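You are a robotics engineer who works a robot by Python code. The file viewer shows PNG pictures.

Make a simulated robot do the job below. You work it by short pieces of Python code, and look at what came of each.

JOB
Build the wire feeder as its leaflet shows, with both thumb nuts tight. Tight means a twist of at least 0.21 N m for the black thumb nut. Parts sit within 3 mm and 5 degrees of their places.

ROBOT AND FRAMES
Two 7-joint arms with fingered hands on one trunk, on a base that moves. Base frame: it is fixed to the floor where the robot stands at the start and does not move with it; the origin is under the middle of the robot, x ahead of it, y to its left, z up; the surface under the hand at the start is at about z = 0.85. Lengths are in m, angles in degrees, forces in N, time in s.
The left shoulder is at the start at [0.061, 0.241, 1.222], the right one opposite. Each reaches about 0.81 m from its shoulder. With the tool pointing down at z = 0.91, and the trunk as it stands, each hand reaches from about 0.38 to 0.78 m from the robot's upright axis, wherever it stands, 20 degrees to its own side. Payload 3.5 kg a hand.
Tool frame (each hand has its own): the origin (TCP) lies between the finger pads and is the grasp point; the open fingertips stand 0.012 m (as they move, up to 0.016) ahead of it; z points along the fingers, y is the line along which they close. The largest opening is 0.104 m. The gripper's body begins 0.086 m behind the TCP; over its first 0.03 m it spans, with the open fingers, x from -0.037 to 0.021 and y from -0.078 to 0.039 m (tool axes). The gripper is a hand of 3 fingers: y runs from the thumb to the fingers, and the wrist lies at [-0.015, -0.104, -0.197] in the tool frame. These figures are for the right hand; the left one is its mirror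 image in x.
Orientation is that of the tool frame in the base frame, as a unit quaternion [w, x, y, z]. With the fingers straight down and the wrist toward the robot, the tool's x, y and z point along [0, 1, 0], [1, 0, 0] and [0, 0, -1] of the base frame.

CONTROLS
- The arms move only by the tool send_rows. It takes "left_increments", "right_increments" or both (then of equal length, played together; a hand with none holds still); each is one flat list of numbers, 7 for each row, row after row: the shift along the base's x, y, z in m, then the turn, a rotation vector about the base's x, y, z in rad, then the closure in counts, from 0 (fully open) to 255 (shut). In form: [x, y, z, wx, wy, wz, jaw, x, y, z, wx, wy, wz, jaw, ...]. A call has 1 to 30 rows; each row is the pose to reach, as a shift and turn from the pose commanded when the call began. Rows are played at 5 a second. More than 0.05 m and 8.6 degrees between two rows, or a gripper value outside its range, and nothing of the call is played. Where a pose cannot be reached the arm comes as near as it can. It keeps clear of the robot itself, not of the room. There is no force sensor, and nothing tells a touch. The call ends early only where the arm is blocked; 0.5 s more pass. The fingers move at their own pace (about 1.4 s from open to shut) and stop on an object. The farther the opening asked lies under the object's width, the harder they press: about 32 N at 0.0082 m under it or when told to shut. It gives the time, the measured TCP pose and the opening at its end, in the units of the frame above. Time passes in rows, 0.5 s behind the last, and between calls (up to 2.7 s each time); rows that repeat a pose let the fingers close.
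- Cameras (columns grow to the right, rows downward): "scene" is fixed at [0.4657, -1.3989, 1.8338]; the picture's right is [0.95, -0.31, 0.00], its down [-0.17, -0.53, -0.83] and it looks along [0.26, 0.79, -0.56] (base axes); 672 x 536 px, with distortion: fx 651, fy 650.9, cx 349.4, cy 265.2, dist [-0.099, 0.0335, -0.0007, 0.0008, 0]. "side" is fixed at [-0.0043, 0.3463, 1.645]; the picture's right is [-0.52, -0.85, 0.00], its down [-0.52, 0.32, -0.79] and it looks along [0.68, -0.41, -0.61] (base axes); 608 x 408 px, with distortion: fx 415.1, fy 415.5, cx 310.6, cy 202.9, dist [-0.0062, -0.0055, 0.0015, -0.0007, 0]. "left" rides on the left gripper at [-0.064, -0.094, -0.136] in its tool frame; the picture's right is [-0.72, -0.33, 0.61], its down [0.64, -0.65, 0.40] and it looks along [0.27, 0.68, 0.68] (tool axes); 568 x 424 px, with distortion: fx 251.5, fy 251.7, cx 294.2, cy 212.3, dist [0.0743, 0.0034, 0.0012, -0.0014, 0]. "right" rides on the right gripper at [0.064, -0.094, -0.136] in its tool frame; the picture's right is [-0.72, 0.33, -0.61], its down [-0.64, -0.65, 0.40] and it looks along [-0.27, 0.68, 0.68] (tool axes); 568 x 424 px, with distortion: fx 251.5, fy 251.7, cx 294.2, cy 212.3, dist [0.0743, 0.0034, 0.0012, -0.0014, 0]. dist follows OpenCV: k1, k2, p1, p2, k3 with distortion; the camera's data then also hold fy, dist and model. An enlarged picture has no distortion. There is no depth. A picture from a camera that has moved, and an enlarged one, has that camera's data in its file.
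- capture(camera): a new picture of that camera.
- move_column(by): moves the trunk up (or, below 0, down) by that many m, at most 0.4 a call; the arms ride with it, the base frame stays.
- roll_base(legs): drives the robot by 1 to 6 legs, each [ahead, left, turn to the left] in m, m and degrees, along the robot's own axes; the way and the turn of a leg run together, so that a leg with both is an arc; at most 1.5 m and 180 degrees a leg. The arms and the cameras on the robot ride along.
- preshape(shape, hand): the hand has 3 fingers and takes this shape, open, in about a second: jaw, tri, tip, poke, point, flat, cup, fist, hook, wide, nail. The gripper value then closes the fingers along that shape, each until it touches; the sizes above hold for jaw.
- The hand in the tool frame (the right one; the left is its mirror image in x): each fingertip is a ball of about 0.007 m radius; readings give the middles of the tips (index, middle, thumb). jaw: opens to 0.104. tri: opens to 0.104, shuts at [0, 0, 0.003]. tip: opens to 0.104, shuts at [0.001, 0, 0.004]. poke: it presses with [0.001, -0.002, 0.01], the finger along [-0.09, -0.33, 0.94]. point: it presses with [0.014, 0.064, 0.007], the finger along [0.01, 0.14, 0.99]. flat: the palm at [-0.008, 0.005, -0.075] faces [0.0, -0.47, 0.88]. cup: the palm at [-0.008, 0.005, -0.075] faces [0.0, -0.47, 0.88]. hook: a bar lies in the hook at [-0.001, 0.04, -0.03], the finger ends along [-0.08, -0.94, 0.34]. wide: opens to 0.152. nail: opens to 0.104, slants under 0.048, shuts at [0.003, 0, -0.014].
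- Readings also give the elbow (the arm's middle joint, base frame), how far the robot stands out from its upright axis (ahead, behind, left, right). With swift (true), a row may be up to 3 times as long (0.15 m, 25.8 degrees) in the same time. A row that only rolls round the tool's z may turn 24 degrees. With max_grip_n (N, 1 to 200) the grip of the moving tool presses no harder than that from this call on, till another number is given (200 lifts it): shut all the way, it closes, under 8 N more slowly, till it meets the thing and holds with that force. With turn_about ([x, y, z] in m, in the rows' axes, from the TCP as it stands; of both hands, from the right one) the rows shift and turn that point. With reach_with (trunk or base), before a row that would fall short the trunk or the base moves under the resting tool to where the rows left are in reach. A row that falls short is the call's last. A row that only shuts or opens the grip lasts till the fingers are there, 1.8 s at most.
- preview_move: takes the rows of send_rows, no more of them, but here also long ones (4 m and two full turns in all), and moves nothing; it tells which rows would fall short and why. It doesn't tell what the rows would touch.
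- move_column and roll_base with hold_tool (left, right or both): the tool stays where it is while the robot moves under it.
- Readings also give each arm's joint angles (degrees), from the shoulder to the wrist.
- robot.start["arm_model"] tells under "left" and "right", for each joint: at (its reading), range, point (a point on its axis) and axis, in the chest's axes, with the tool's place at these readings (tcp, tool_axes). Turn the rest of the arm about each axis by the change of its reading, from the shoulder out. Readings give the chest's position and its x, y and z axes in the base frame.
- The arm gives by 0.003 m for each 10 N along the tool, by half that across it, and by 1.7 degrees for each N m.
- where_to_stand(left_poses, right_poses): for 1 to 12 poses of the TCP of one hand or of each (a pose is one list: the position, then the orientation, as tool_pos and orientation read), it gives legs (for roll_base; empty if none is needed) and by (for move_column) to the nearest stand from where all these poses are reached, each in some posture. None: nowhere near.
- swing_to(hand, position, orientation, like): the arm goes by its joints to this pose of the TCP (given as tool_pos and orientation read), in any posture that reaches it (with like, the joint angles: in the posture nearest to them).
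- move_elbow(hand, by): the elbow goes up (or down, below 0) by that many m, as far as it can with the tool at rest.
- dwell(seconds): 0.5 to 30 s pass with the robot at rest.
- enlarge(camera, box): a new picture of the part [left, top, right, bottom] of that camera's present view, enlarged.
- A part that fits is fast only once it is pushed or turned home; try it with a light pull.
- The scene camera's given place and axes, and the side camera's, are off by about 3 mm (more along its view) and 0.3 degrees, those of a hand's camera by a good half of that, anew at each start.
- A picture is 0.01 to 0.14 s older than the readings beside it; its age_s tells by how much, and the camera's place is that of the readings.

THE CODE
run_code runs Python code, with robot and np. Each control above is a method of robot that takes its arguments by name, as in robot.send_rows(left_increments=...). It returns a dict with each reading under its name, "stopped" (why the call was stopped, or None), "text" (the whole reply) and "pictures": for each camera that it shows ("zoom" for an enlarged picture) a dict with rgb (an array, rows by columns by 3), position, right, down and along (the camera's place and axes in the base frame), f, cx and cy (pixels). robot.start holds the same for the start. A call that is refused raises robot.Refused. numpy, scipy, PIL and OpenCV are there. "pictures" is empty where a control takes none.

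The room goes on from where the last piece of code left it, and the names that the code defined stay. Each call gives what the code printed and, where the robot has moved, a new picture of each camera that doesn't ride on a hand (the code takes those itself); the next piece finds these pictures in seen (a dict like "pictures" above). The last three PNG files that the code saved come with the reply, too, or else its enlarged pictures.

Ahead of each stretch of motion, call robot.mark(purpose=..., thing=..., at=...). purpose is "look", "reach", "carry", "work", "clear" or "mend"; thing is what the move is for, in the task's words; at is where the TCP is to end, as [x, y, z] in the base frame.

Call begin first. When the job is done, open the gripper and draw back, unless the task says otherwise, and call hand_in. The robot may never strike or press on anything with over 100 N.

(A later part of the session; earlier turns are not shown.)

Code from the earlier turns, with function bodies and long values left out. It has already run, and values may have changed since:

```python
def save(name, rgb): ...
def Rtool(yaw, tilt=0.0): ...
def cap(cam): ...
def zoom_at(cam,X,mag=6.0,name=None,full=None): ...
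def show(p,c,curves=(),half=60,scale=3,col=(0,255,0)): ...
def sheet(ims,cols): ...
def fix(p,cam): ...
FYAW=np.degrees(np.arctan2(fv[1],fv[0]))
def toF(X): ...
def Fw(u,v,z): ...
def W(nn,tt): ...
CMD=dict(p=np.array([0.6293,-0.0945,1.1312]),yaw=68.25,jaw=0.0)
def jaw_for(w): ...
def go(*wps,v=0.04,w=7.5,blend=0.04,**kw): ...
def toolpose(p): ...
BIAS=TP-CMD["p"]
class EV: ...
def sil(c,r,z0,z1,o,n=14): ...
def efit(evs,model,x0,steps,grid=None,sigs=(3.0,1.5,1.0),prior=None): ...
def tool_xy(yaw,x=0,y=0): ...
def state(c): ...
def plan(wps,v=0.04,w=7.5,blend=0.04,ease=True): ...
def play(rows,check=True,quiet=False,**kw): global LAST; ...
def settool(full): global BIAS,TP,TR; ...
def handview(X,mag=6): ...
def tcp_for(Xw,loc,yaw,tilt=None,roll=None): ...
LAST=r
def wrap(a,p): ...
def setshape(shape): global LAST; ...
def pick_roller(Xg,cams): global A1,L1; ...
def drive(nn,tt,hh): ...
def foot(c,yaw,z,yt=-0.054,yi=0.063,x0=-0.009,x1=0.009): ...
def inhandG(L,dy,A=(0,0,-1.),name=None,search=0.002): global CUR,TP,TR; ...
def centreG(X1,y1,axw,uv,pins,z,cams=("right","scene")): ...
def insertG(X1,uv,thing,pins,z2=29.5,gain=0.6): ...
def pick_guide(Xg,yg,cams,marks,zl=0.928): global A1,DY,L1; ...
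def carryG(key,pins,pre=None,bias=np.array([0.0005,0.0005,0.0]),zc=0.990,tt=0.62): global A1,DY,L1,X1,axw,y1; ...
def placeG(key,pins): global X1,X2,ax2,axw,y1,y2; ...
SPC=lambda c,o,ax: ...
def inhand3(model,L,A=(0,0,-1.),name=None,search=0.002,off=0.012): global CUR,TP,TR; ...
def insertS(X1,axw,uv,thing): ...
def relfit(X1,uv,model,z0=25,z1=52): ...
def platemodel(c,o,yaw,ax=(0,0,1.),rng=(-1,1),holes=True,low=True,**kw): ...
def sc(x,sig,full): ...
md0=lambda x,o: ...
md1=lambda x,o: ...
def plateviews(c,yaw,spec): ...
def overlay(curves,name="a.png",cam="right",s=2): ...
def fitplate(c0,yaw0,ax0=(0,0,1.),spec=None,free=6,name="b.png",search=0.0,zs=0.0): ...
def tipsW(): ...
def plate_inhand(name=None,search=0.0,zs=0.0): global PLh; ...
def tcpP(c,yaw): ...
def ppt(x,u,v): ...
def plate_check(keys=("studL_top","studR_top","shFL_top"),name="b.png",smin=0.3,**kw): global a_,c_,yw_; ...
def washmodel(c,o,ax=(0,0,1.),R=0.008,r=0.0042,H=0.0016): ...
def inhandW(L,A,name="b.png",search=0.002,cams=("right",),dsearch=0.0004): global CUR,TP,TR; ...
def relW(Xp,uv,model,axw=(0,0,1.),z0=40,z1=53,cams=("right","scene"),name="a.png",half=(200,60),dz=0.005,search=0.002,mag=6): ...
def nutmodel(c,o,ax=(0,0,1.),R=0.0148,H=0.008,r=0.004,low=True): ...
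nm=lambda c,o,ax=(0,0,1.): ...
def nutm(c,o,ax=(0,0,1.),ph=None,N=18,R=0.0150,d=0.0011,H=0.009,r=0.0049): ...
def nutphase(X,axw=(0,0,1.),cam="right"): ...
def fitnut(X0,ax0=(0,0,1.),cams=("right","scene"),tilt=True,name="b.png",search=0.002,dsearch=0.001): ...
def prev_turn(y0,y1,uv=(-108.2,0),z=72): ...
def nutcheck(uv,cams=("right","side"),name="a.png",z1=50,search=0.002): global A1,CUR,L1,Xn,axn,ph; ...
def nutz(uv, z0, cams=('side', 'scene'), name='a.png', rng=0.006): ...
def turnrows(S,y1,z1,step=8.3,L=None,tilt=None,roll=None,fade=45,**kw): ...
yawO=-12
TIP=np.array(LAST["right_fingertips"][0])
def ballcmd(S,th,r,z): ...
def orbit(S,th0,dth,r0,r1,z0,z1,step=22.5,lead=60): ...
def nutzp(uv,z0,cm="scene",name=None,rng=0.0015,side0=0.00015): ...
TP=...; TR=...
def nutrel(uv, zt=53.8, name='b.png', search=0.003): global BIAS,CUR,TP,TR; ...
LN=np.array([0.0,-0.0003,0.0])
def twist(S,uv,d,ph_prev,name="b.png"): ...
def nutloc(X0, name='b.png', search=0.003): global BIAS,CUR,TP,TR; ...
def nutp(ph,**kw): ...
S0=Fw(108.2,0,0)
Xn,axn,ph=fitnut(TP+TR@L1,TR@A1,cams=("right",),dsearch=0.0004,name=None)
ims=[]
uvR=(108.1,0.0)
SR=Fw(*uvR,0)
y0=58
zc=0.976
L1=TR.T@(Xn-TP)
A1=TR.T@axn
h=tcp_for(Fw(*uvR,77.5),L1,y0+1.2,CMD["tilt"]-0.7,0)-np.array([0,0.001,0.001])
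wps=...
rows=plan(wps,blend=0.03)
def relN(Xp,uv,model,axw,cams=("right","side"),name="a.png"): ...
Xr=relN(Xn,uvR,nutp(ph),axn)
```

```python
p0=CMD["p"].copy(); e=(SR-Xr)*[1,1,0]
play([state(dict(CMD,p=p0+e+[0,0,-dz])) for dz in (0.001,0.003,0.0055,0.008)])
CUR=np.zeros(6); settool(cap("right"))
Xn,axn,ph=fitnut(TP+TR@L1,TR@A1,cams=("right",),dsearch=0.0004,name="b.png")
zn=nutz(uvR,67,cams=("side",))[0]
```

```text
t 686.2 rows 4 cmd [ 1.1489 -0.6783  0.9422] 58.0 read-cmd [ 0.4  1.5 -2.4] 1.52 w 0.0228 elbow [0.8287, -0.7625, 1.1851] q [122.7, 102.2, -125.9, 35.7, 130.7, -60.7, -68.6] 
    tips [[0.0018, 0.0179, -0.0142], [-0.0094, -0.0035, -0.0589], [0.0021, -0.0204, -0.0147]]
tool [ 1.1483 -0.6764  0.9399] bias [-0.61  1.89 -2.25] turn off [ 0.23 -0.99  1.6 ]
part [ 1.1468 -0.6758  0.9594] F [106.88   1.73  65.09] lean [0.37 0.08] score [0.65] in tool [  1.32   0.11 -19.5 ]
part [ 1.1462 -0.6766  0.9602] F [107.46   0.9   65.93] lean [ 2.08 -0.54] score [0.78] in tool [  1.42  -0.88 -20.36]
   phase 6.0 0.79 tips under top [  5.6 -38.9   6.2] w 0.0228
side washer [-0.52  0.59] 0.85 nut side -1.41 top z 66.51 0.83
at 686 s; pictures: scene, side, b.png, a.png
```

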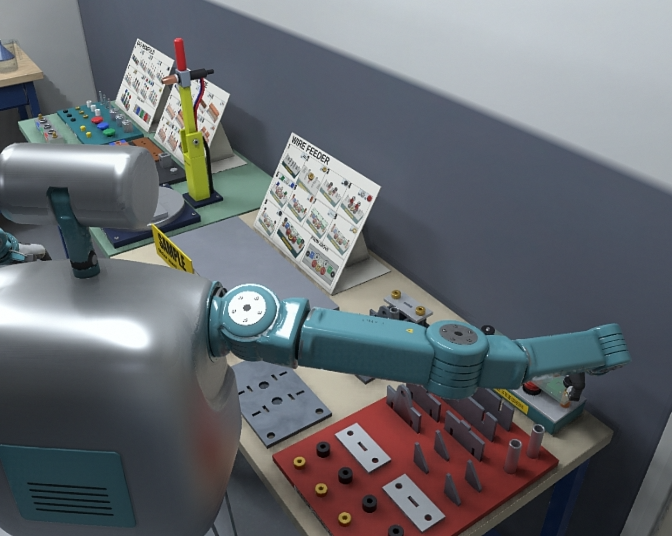

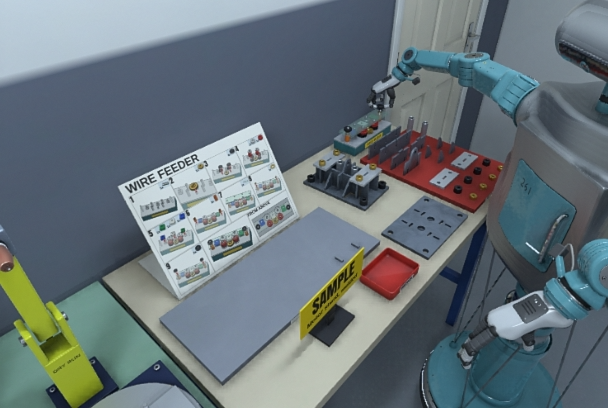

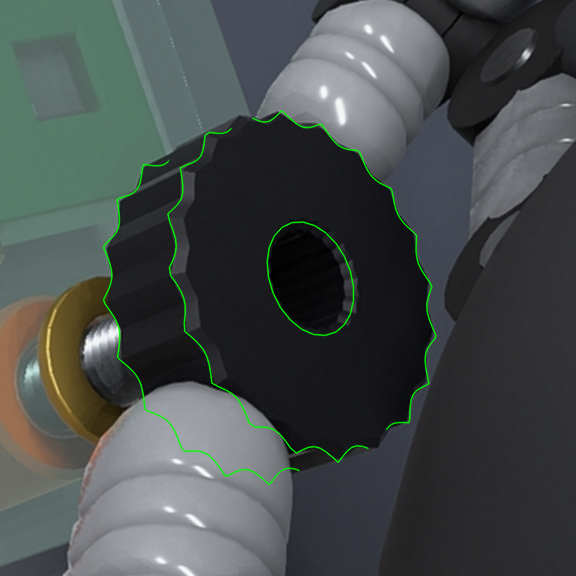

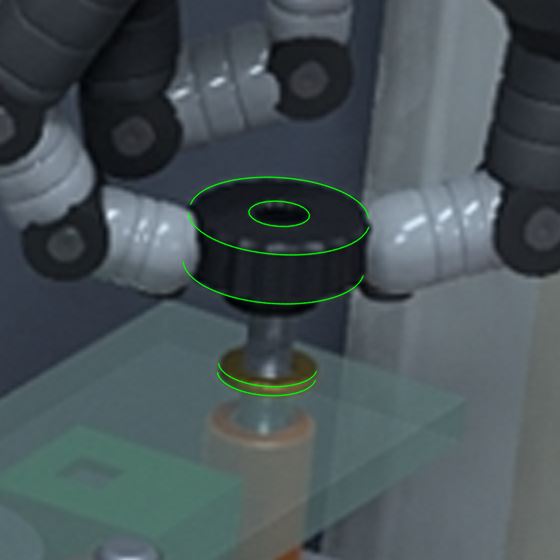

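```python
p0=CMD["p"].copy(); e=(Fw(0,-0.8,0)-Fw(0,0,0))
play([state(dict(CMD,p=p0+e+[0,0,-dz])) for dz in (0.003,0.006,0.0088)])
CUR=np.zeros(6); settool(cap("right"))
Xn,axn,ph=fitnut(TP+TR@L1,TR@A1,cams=("right",),dsearch=0.0004,name="b.png")
zn=nutz(uvR,60,cams=("side",))[0]
```

```text
t 687.1 rows 3 cmd [ 1.1482 -0.6785  0.9334] 58.0 read-cmd [-1.4  1.5  0.7] 1.52 w 0.0228 elbow [0.8314, -0.7672, 1.1834] q [124.4, 102.2, -129.1, 35.1, 132.4, -60.1, -69.7] 
    tips [[0.0018, 0.0179, -0.0142], [-0.0094, -0.0035, -0.0589], [0.0021, -0.0204, -0.0147]]
tool [ 1.1473 -0.6751  0.933 ] bias [-0.85  3.4  -0.32] turn off [ 0.26 -0.95  1.59]
part [ 1.1438 -0.6755  0.9549] F [105.67  -1.09  60.56] lean [0.42 0.06] score [0.69] in tool [  2.57  -1.75 -21.88]
part [ 1.1447 -0.6751  0.9537] F [105.58  -0.05  59.39] lean [0.22 0.07] score [0.81] in tool [  1.97  -0.93 -20.69]
   phase 6.8 0.85 tips under top [  6.1 -38.3   6.4] w 0.0228
side washer [-0.41  0.49] 1.02 nut side -0.32 top z 59.48 0.91
at 687 s; pictures: scene, side, b.png, a.png
```

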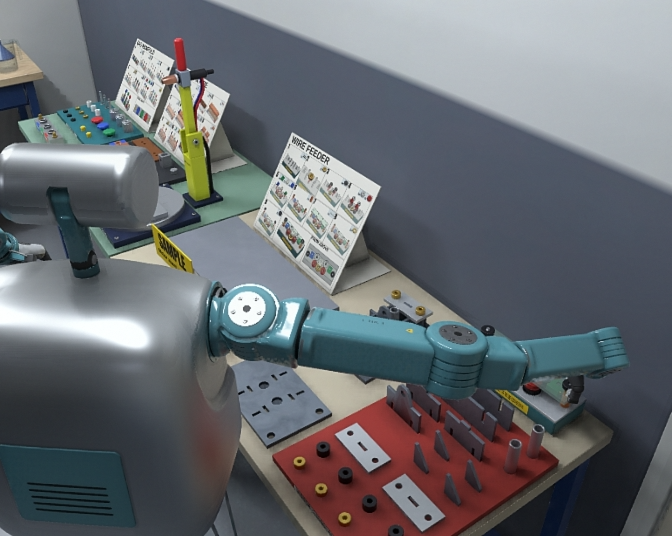

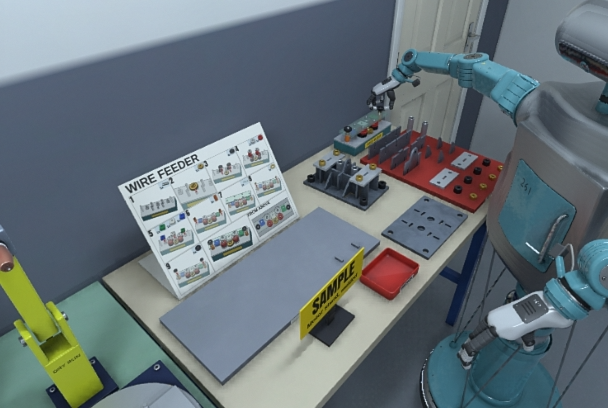

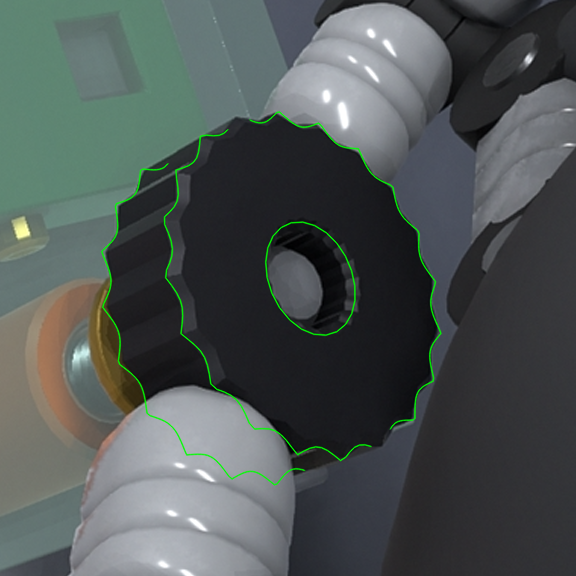

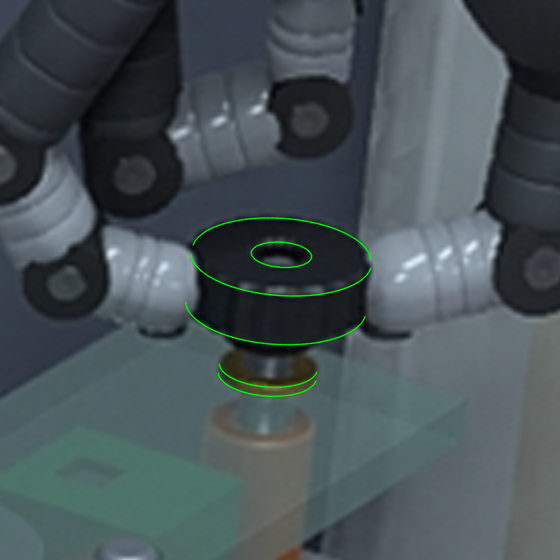

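```python
L1=np.array([0.0017,-0.001,-0.0205])
robot.mark(purpose="work",thing="black thumb nut",at=[float(x) for x in CMD["p"]])
play(turnrows(SR-[0,0.001,0],-55,0.9320,tilt=-0.2,roll=-0.2))
CUR=np.zeros(6); settool(cap("right"))
Xn,axn,ph=fitnut(TP+TR@L1,TR@A1,cams=("right",),dsearch=0.0004,name="b.png")
nutz(uvR,59,rng=0.003)
```

```text
t 690.4 rows 14 cmd [ 1.1447 -0.6804  0.932 ] -55.0 read-cmd [-1.7  1.2  0.6] 1.37 w 0.0231 elbow [0.8433, -0.7336, 1.2171] q [77.9, 95.4, -93.7, 66.1, 61.7, -76.0, 103.0] 
    tips [[0.0018, 0.0179, -0.0142], [-0.0094, -0.0035, -0.0589], [0.0034, -0.0196, -0.015]]
tool [ 1.1431 -0.6797  0.9309] bias [-1.65  0.64 -1.14] turn off [-0.94 -0.22  1.35]
part [ 1.145  -0.6758  0.9535] F [106.35  -0.02  59.22] lean [-0.25 -0.4 ] score [0.68] in tool [  3.63  -1.58 -22.73]
part [ 1.145  -0.6773  0.9519] F [107.69  -0.46  57.65] lean [-0.33  0.27] score [0.79] in tool [  2.82  -0.46 -21.13]
   phase 1.9 0.8 tips under top [  6.7 -37.9   6.4] w 0.0231
side washer [0.31 0.32] 0.48 nut side -0.84 top z 59.46 0.52
scene washer [-0.31  0.16] 0.98 nut side -0.27 top z 58.8 0.66
at 690 s; pictures: scene, side, b.png, a.png
```

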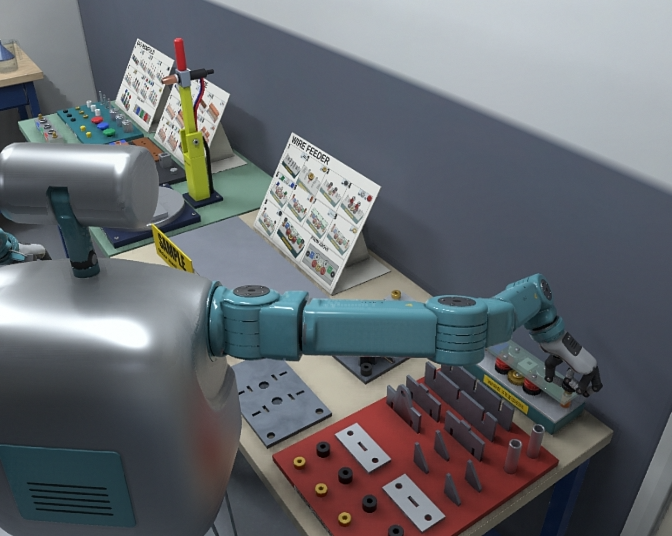

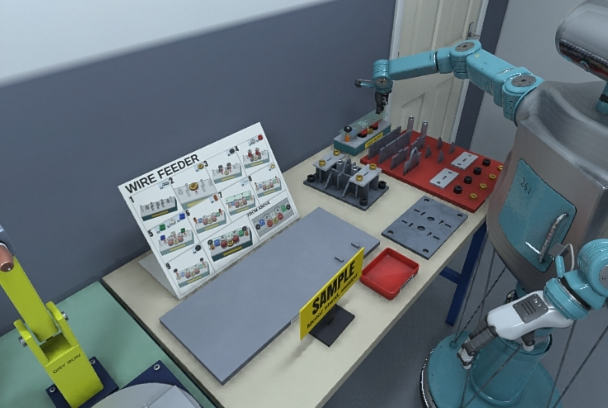

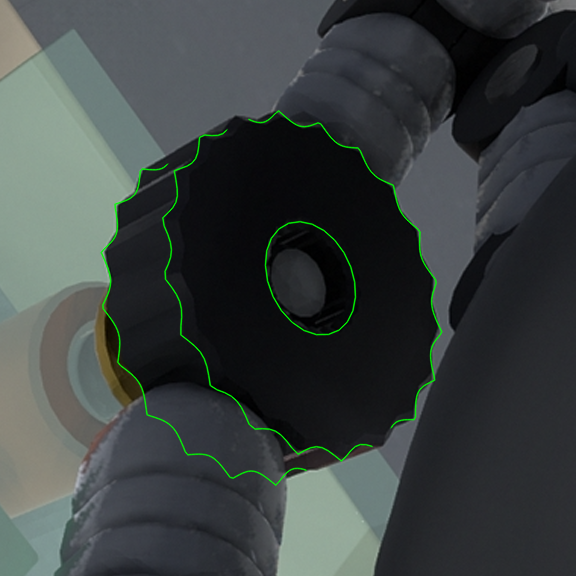

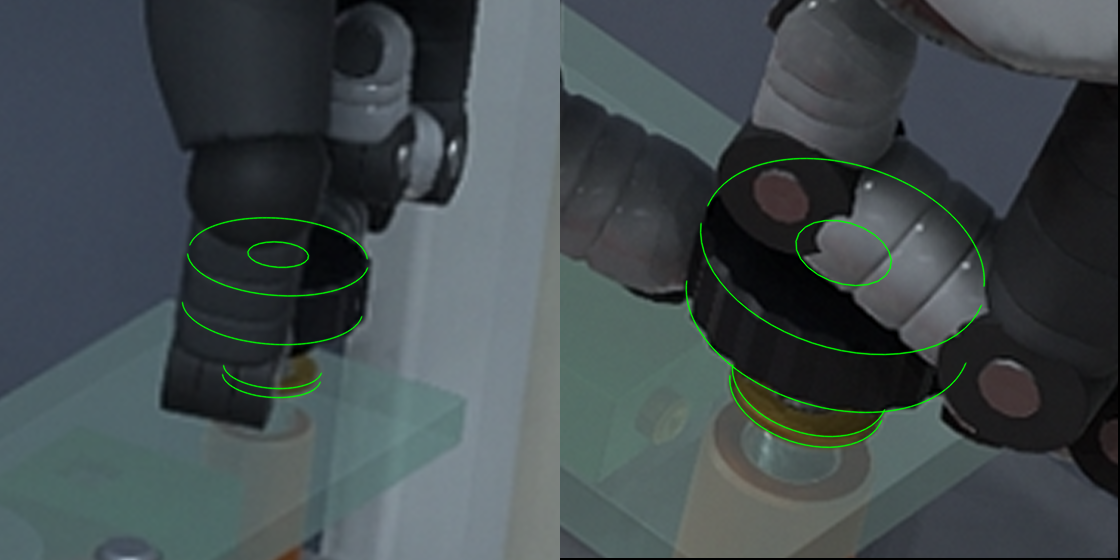

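```python
th0=np.radians(FYAW+180)
B0=np.r_[SR[:2]+0.028*np.array([np.cos(th0),np.sin(th0)]),0.972]
h=tcp_for(B0,TIP,yawO,0,0); p0=CMD["p"].copy(); j=jaw_for(0.044)
robot.mark(purpose="reach",thing="black thumb nut",at=[float(h[0]),float(h[1]),0.948])
rows=[state(dict(CMD,jaw=j))]*2; play(rows,check=False,quiet=True)
go(dict(p=p0+[0,0,0.031],v=0.014),dict(p=h,yaw=yawO,tilt=0.7,roll=0.0,v=0.03),blend=0.008)
setshape("point")
CUR=np.zeros(6); settool(cap("right"))
print(toF(tipsW()[0]))
print(nutz(uvR,58.6,rng=0.002))
zn,phn,im=nutzp(uvR,58.6,name="b.png",side0=-0.0002)
```

```text
t 694.3 rows 10 cmd [ 1.0522 -0.686   0.9709] -12.0 read-cmd [-2.5  1.1 -1.2] 1.54 w 0.0435 elbow [0.7508, -0.8632, 1.2492] q [83.0, 126.0, -95.0, 107.5, 54.8, -58.4, 76.6] 
    tips [[0.0013, 0.0295, -0.0138], [-0.009, -0.0048, -0.0462], [0.0011, -0.0305, -0.0149]]
695.9 point 0.0 None [[0.0143, 0.0667, -0.0019], [-0.0098, -0.0085, -0.0515], [0.0184, 0.033, -0.0263]]
tool [ 1.0496 -0.6855  0.9688] bias [-2.6   0.54 -2.08] turn off [-0.53 -0.73  1.49]
[104.9743 -28.31    76.4744]
side washer [-0.4   0.46] 1.01 nut side -0.54 top z 59.13 1.01
scene washer [-0.29  0.27] 0.99 nut side -0.15 top z 58.88 0.89
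[np.float64(59.13392246868462), np.float64(58.88436995428056)]
scene top z 58.73 phase 1.6 side -0.08 0.89
at 696 s; pictures: scene, side, a.png, b.png
```

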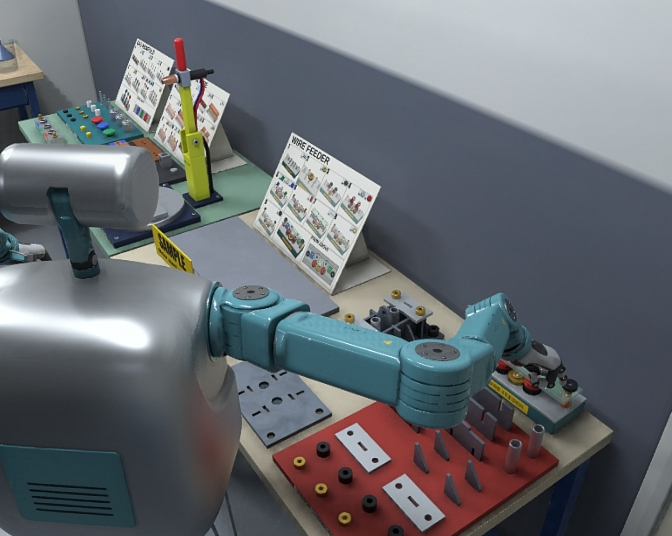

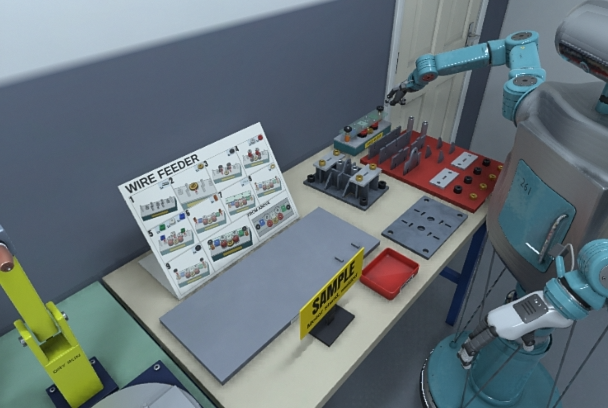

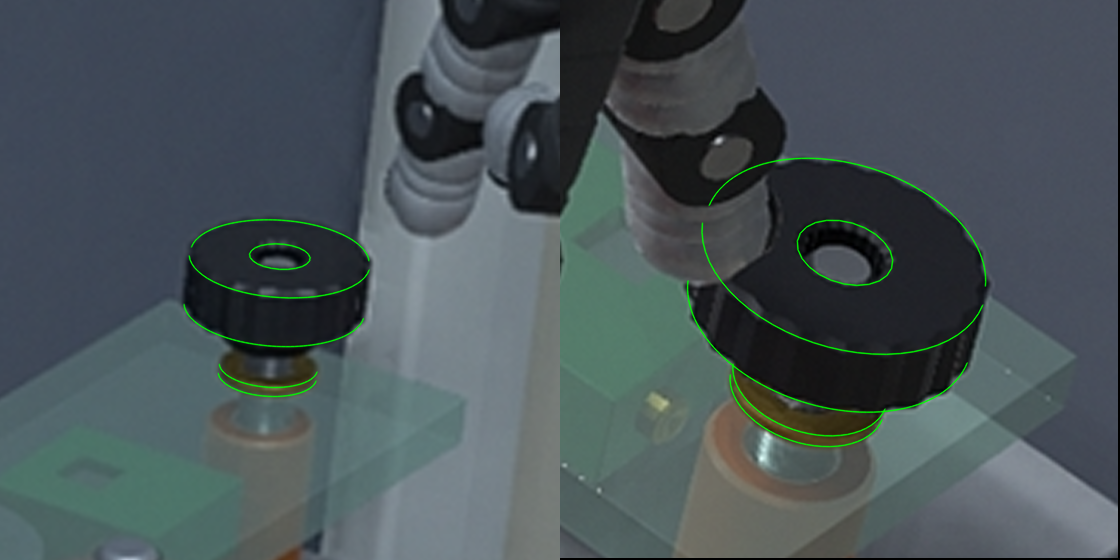

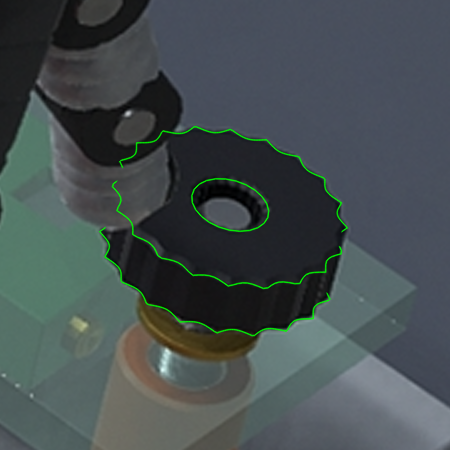

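```python
RO=TR.copy(); BO=np.array([-0.0010,0.0013,-0.0003]); TH=FYAW+180
robot.mark(purpose="work",thing="black thumb nut",at=[float(x) for x in ballcmd(SR,TH,14.3,51.6)])
rows=[state(dict(CMD,p=ballcmd(SR,TH,27,zz))) for zz in (70,61,55.5)]+orbit(SR,TH,-607.5,27,14.3,54.2,53.3)
TH-=607.5
play(rows,quiet=True)
def ostat(zguess):
    global CUR,TP,TR
    CUR=np.zeros(6); TP,TR=toolpose(cap("right"))
    print("t",LAST["t"],"theta",round(wrap(TH-yawO,360)),"ball",(toF(tipsW()[0])-[108.1,0,0]).round(1),"finger",((np.array(LAST["right_fingertips"][0])-TIP)*1000).round(1),"arm",((TP-CMD["p"])*1000).round(1))
    return nutzp(uvR,zguess,name="b.png",side0=-0.0001)[:2]
zn,phn=ostat(zn-1.2)
if 56.5<zn<58.2:
    play(orbit(SR,TH,-675,14.3,14.3,53.3,52.3,lead=22),quiet=True); TH-=675
    zn,phn=ostat(zn-1.5)
nutz(uvR,zn,rng=0.002)
```

```text
t 702.5 theta -37 ball [18.7  7.7 56.3] finger [-3.2  3.2 -1.5] arm [0.3 0.7 0.7]
scene top z 57.1 phase 10.9 side -0.22 0.35
t 709.8 theta 8 ball [ 9.8 18.5 52.5] finger [-1.   4.6 -1. ] arm [ 1.   0.5 -1.3]
scene top z 55.27 phase 4.1 side -0.18 0.68
side washer [-0.31  1.32] 1.1 nut side -0.7 top z 55.88 0.84
scene washer [-0.02  0.08] 0.86 nut side -0.72 top z 55.28 0.64
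at 710 s; pictures: scene, side, b.png, a.png
```

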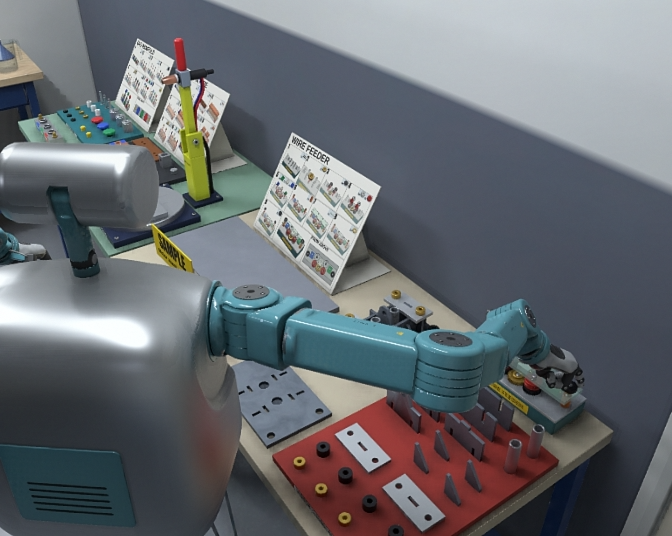

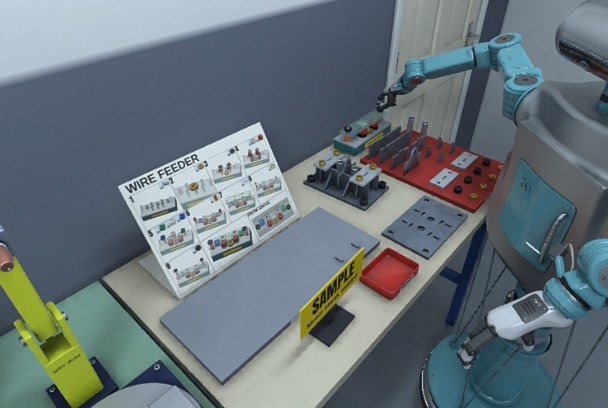

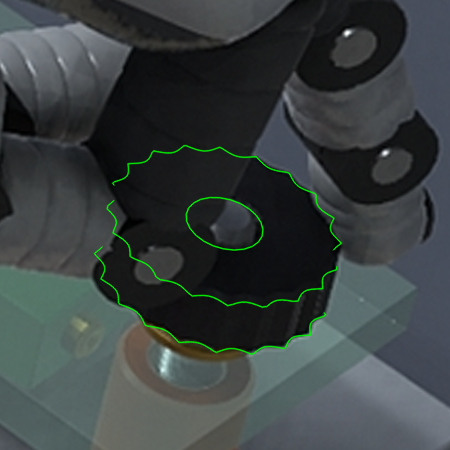

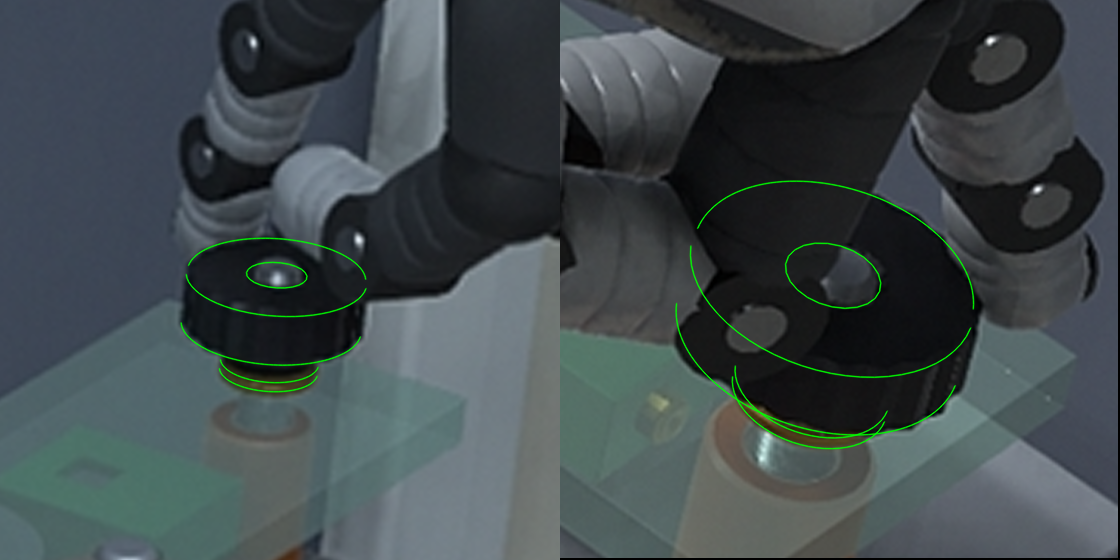

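```python
play(orbit(SR,TH,-562.5,14.3,14.3,52.3,51.4,lead=22),quiet=True); TH-=562.5
zn,phn=ostat(54.2)
nutz(uvR,54.3,rng=0.002)
```

```text
t 715.3 theta 166 ball [-10.7 -19.3  50. ] finger [-0.9 -7.   1.8] arm [-2.9 -1.3  0. ]
scene top z 54.58 phase 0.3 side -0.09 0.97
side washer [-0.35  0.56] 0.96 nut side -0.66 top z 54.83 0.77
scene washer [-0.91 -0.07] 0.81 nut side -0.18 top z 54.64 1.0
at 715 s; pictures: scene, side, b.png, a.png
```

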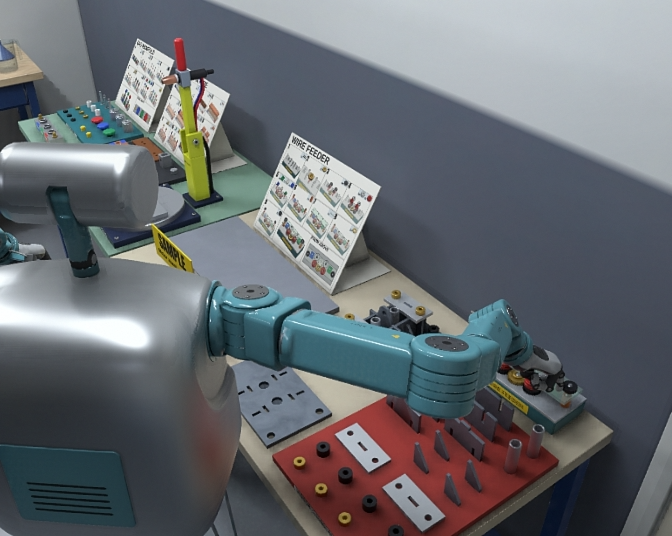

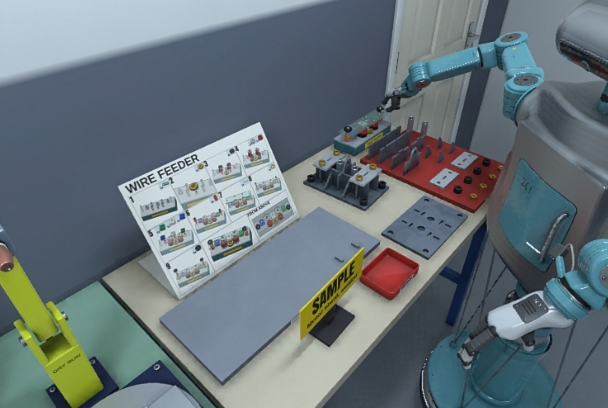

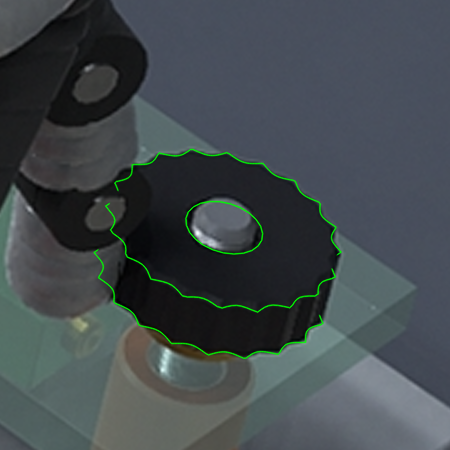

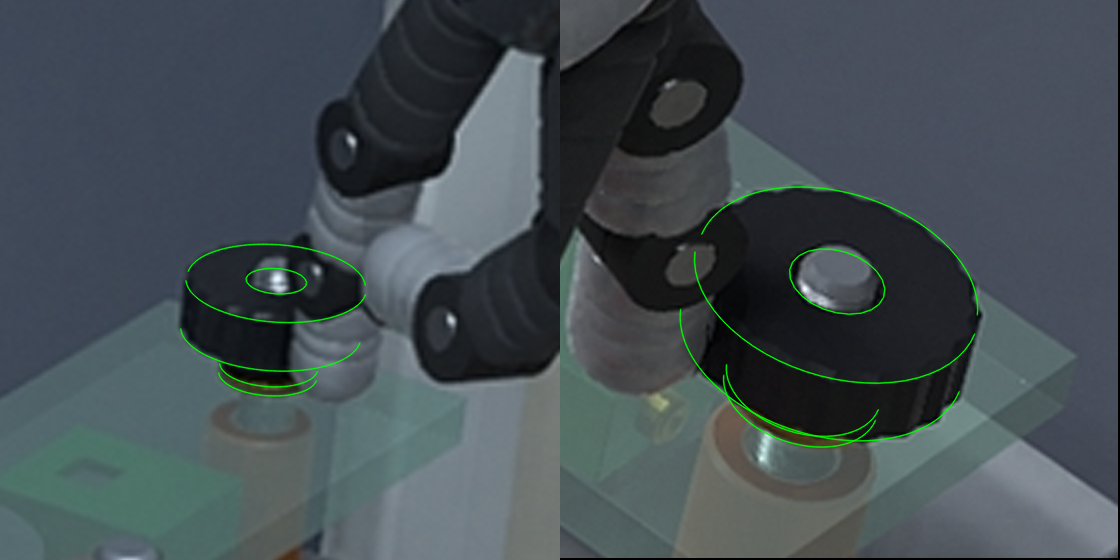

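```python
rows=orbit(SR,TH,-247.5,14.3,14.3,51.4,51.4,lead=22); TH-=247.5
rows+=[state(dict(CMD,p=ballcmd(SR,TH-18,22,52))),state(dict(CMD,p=ballcmd(SR,TH-25,27,58))),state(dict(CMD,p=ballcmd(SR,TH-25,27,70)))]
play(rows,quiet=True)
nutz(uvR,54.2,rng=0.002,name="c.png")
h=np.r_[SR[:2],0.975]-[-0.001,0.0015,0.0]
robot.mark(purpose="reach",thing="black thumb nut",at=[float(SR[0]),float(SR[1]),0.948])
rows=plan((dict(p=CMD["p"]+[0,0,0.012],v=0.02),dict(p=h,yaw=60,tilt=0.2,roll=0.0,v=0.03)),blend=0.005,w=8.3)
# keep the stretched finger, and later the open ones, off the wall
for r_ in rows: print(round(float(toF(r_[:3]+Rtool(r_[3])@np.array([0.014,0.067,0]))[1])),end=" ")
print("open fingers v",[round(float(toF(h+Rtool(61.5)@np.array([x,0.074,0]))[1])) for x in(-0.028,0.024)])
```

```text
side washer [-0.32  0.74] 1.3 nut side -0.67 top z 54.63 1.0
scene washer [ 0.21 -0.38] 0.62 nut side -0.22 top z 54.16 0.46
-18 -7 3 12 20 27 32 36 39 41 41 open fingers v [74, 38]
at 719 s; pictures: scene, side, c.png
```

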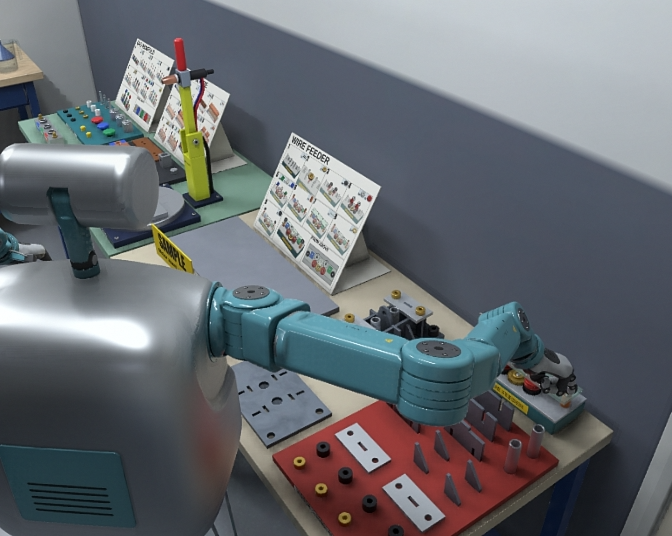

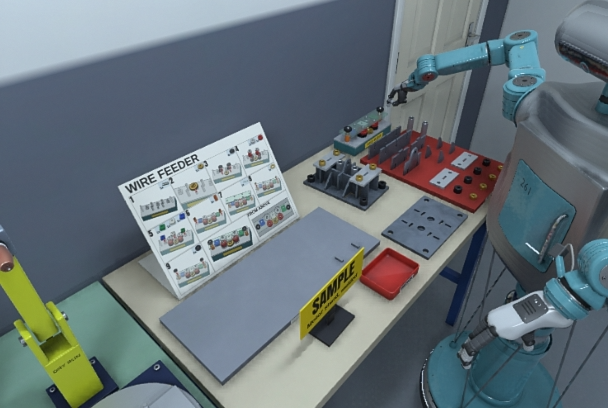

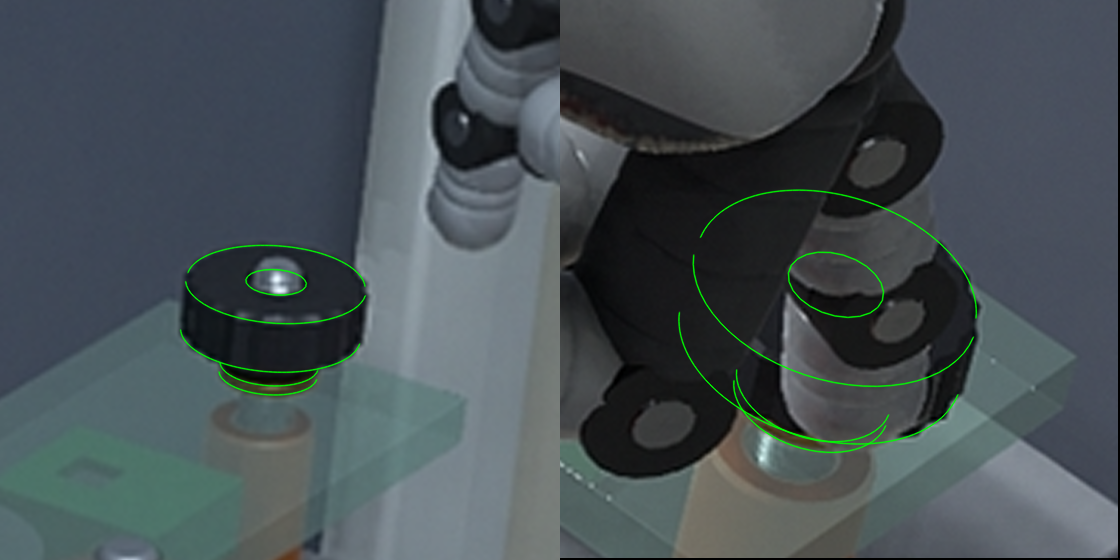

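```python
hf=h+(Fw(0,-18,0)-Fw(0,0,0))
go(dict(p=CMD["p"]+[0,0,0.012],v=0.02),dict(p=hf,yaw=60,tilt=0.2,roll=0.0,v=0.03),blend=0.005,w=8.3)
setshape("tri")
ph0,l=nutrel(uvR,name=None)
c=np.r_[SR[:2],Fw(0,0,49.0)[2]+0.0036]-tool_xy(61.5,0,-0.0005)-np.array([-0.0008,0.0015,0.0])
go(dict(p=[c[0],c[1],0.970],jaw=jaw_for(0.046),v=0.01),dict(p=c,jaw=jaw_for(0.042),v=0.008),blend=0.003)
ph0,l=nutrel(uvR)
```

```text
t 721.2 rows 11 cmd [ 1.1295 -0.6847  0.975 ] 60.0 read-cmd [-1.7  1.9 -1.3] 1.51 w 0.096 elbow [0.8135, -0.7971, 1.1982] q [109.7, 108.6, -105.7, 47.9, 121.8, -63.6, -61.9] 
    tips [[0.0142, 0.0625, -0.0004], [-0.0099, -0.0082, -0.0565], [0.0183, 0.0313, -0.0273]]
722.1 tri 0.0965 None [[0.0087, 0.0592, 0.0025], [-0.0088, 0.0563, 0.0045], [0.002, -0.0551, 0.0032]]
phase 6.88 score 0.96 depth -3.1 nut in tool [-12.5  13.3  25.1] bias [-1.5  1.4 -2. ] yaw-cmd 1.15 w 0.0965
   tips: angle [ 86.1  66.2 229.2] r [50.4 42.9 70.2] z [23.  21.  21.1] tool [[8.7, 59.2, 2.5], [-8.8, 56.3, 4.5], [2.0, -55.1, 3.2]]
t 724.1 rows 7 cmd [ 1.1466 -0.6786  0.9469] 60.0 read-cmd [-2.7  0.1  0.8] 1.4 w 0.0415 elbow [0.8297, -0.7636, 1.1919] q [118.2, 101.5, -123.8, 35.0, 133.7, -62.4, -70.6] 
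    tips [[0.0089, 0.026, 0.0043], [-0.0082, 0.0286, 0.0038], [0.0004, -0.0279, 0.0026]]
phase 7.04 score 0.92 depth -3.7 nut in tool [-0.9  2.7 -0.9] bias [-3.1 -0.9  0.2] yaw-cmd 1.29 w 0.0415
   tips: angle [ 84.   45.4 239. ] r [25.3 26.9 30.6] z [-5.  -4.4 -3.9] tool [[8.9, 26.0, 4.3], [-8.2, 28.6, 3.8], [0.4, -27.9, 2.6]]
at 724 s; pictures: scene, side, b.png
```

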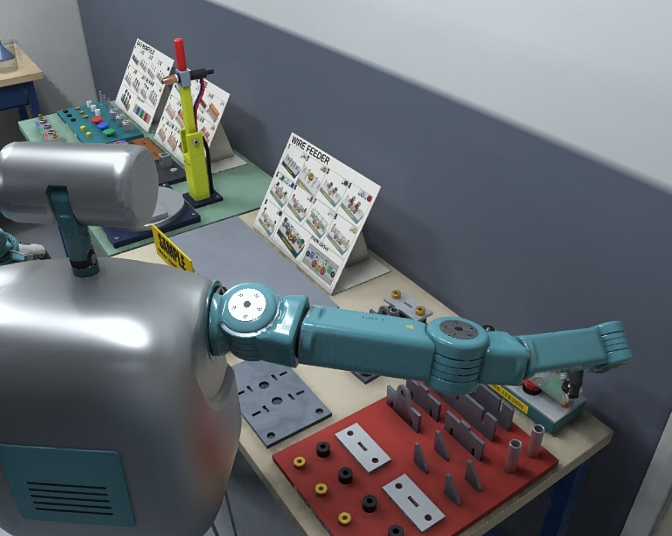

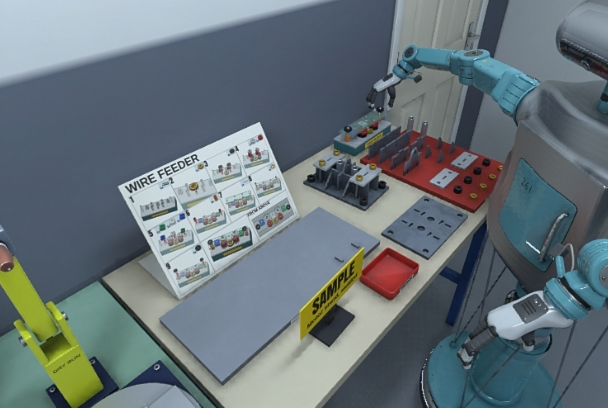

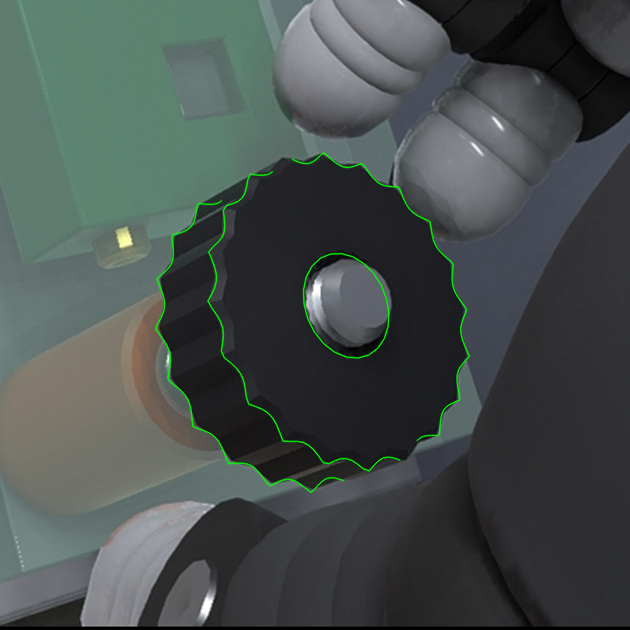

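```python
robot.mark(purpose="work",thing="black thumb nut",at=[float(x) for x in CMD["p"]])
dp=TR@np.array([l[0]+0.0002,(l[1]-0.0002)*0.8,0])+[0,0,-0.0012]
play([state(dict(CMD,jaw=255,p=CMD["p"]+dp))]*8,check=False,max_grip_n=25,quiet=True)
ph2,l=nutrel(uvR,name="a.png")
SRc=SR-np.array([-0.0008,0.001,0]); histR=[]
for k in range(6):
    ph2,dn=twist(SRc,uvR,15,ph2); histR.append(round(float(dn),1))
    T=np.array(LAST["right_fingertips"])
    if dn<3.5 or LAST["right_width"]<0.019 or np.linalg.norm(BIAS[:2])>0.006: break
print(histR)
```

```text
phase 7.59 score 0.75 depth -3.2 nut in tool [-0.   1.  -2.2] bias [-3.1 -1.3  0.2] yaw-cmd 1.24 w 0.0206
   tips: angle [ 94.   32.2 238.1] r [18.9 17.9 20.3] z [-5.8 -5.4 -5.1] tool [[10.2, 16.8, 3.8], [-8.7, 16.6, 3.4], [1.1, -19.3, 2.7]]
phase 16.18 score 0.78 depth -3.0 nut in tool [-0.2  0.7 -2.2] bias [-2.9 -0.4  0.2] yaw-cmd 1.52 w 0.0196
   tips: angle [ 79.5  18.4 228.6] r [19.3 18.  19.4] z [-6.  -5.4 -5.5] tool [[10.3, 16.9, 3.8], [-8.7, 16.6, 3.4], [-0.9, -18.7, 3.2]]
   => hand yaw 45.0 nut turned 9.4 of 15
phase 2.52 score 0.77 depth -2.2 nut in tool [-0.2  0.9 -2.9] bias [-2.8 -0.1 -0.5] yaw-cmd 1.38 w 0.0195
   tips: angle [ 64.4   2.9 216.4] r [19.2 17.9 18.8] z [-6.6 -6.1 -5.1] tool [[10.3, 16.9, 3.8], [-8.7, 16.6, 3.4], [-1.8, -17.9, 2.1]]
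   => hand yaw 30.0 nut turned 13.7 of 15
phase 3.43 score 0.76 depth -2.6 nut in tool [-0.2  1.2 -2.2] bias [-3.   0.3  0.1] yaw-cmd 1.65 w 0.0203
   tips: angle [ 49.1 347.7 195.8] r [17.3 17.6 20.2] z [-6.5 -5.5 -5.4] tool [[9.1, 15.8, 4.3], [-8.7, 16.6, 3.4], [0.1, -19.0, 3.0]]
   => hand yaw 15.0 nut turned -0.9 of 15
[9.4, 13.7, -0.9]
at 728 s; pictures: scene, side, a.png, b.png
```

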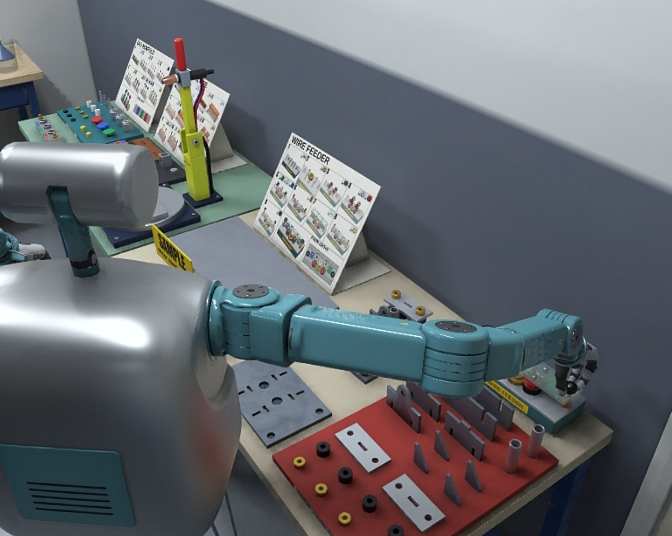

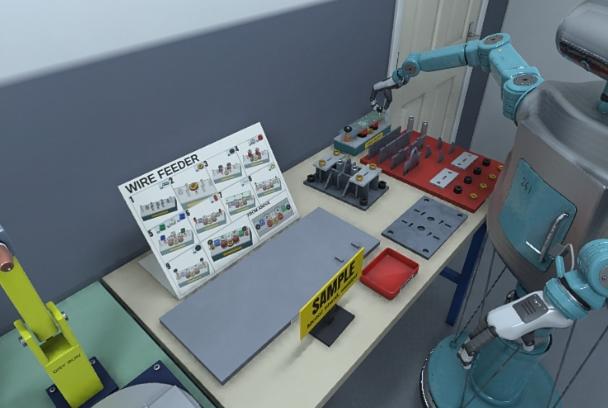

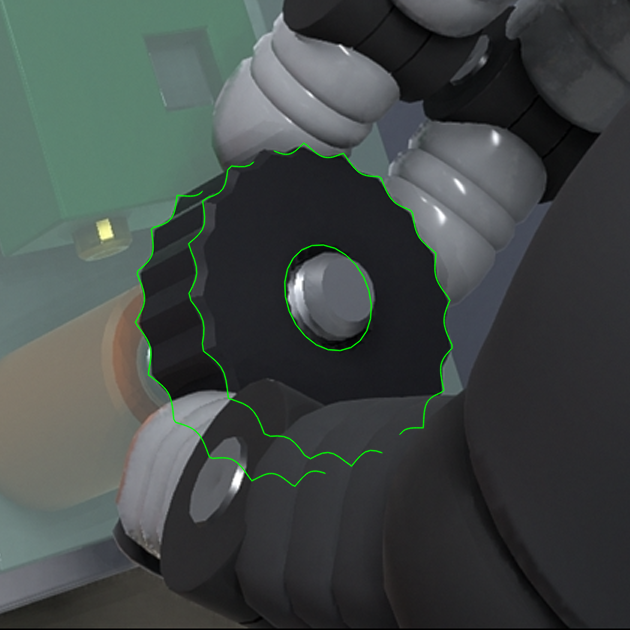

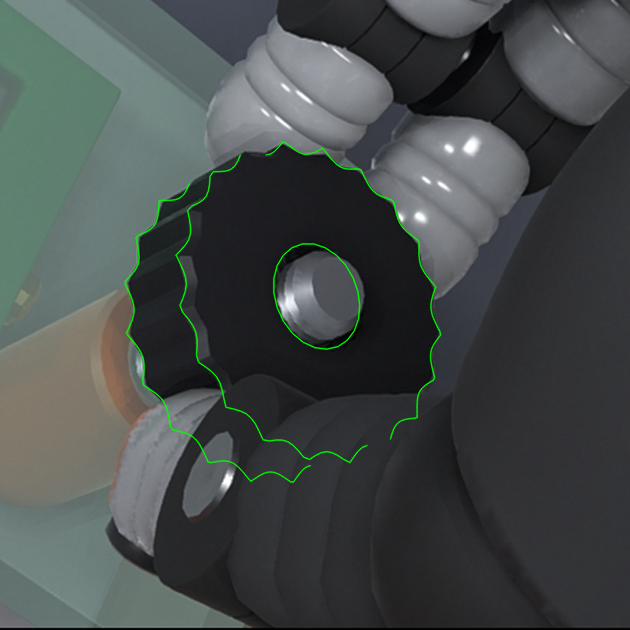

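```python
def twist(S,uv,d,ph_prev,name="b.png",dp=np.zeros(3)):
    rows=turnrows(S,CMD["yaw"]-d,CMD["p"][2],step=8.3,L=LN,fade=90)
    for r_ in rows: r_[:3]+=dp
    play(rows,quiet=True)
    ph,l=nutrel(uv,name=name,search=0.002)
    dn=(ph_prev-ph+4)%18-4; print("   => hand yaw",round(CMD["yaw"],1),"nut turned",round(dn,1),"of",d)
    return ph,dn,l
for k in range(5):
    ph2,dn,l=twist(SRc,uvR,8,ph2); histR.append(round(float(dn),1))
    if dn<1.5 or LAST["right_width"]<0.0185 or np.linalg.norm(l[:2])>0.0045: break
print(histR)
```

```text
phase 13.46 score 0.73 depth -2.9 nut in tool [-0.4  1.4 -2. ] bias [-3.1  0.7  0.4] yaw-cmd 1.52 w 0.0206
   tips: angle [ 41.6 339.7 187.3] r [17.3 17.4 20.4] z [-6.2 -5.2 -5.1] tool [[9.1, 15.8, 4.3], [-8.7, 16.6, 3.4], [0.1, -19.0, 3.0]]
   => hand yaw 7.0 nut turned 8.0 of 8
phase 6.82 score 0.72 depth -2.1 nut in tool [-0.3  1.  -2.5] bias [-2.7  0.9 -0.1] yaw-cmd 1.65 w 0.0206
   tips: angle [ 30.7 332.3 179.6] r [18.8 17.8 20. ] z [-5.4 -5.7 -5.6] tool [[9.1, 17.2, 3.0], [-8.7, 16.6, 3.4], [0.1, -19.0, 3.0]]
   => hand yaw -1.0 nut turned 6.6 of 8
phase 1.05 score 0.74 depth -2.5 nut in tool [-0.6  1.3 -2.4] bias [-2.8  1.4 -0. ] yaw-cmd 2.02 w 0.0206
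   tips: angle [ 24.  326.5 174.7] r [18.7 18.9 19.2] z [-5.2 -5.3 -5.1] tool [[9.1, 17.2, 3.0], [-9.0, 18.1, 3.3], [-1.1, -18.0, 2.4]]
   => hand yaw -9.0 nut turned 5.8 of 8
phase 12.68 score 0.78 depth -2.4 nut in tool [-0.8  1.2 -2.6] bias [-2.5  1.8 -0.2] yaw-cmd 1.76 w 0.0205
   tips: angle [ 16.3 318.9 165.8] r [18.9 18.9 19.1] z [-5.4 -5.6 -5.3] tool [[9.1, 17.2, 3.0], [-9.0, 18.1, 3.3], [-1.1, -18.0, 2.4]]
   => hand yaw -17.0 nut turned 6.4 of 8
phase 5.12 score 0.77 depth -2.3 nut in tool [-0.6  1.3 -2.6] bias [-2.4  1.8 -0.2] yaw-cmd 1.84 w 0.0205
   tips: angle [  7.9 310.3 158.5] r [18.7 18.9 19.2] z [-5.4 -5.5 -5.2] tool [[9.1, 17.2, 3.0], [-9.0, 18.1, 3.3], [-1.1, -18.0, 2.4]]
   => hand yaw -25.0 nut turned 7.6 of 8
[9.4, 13.7, -0.9, 8.0, 6.6, 5.8, 6.4, 7.6]
at 731 s; pictures: scene, side, b.png
```

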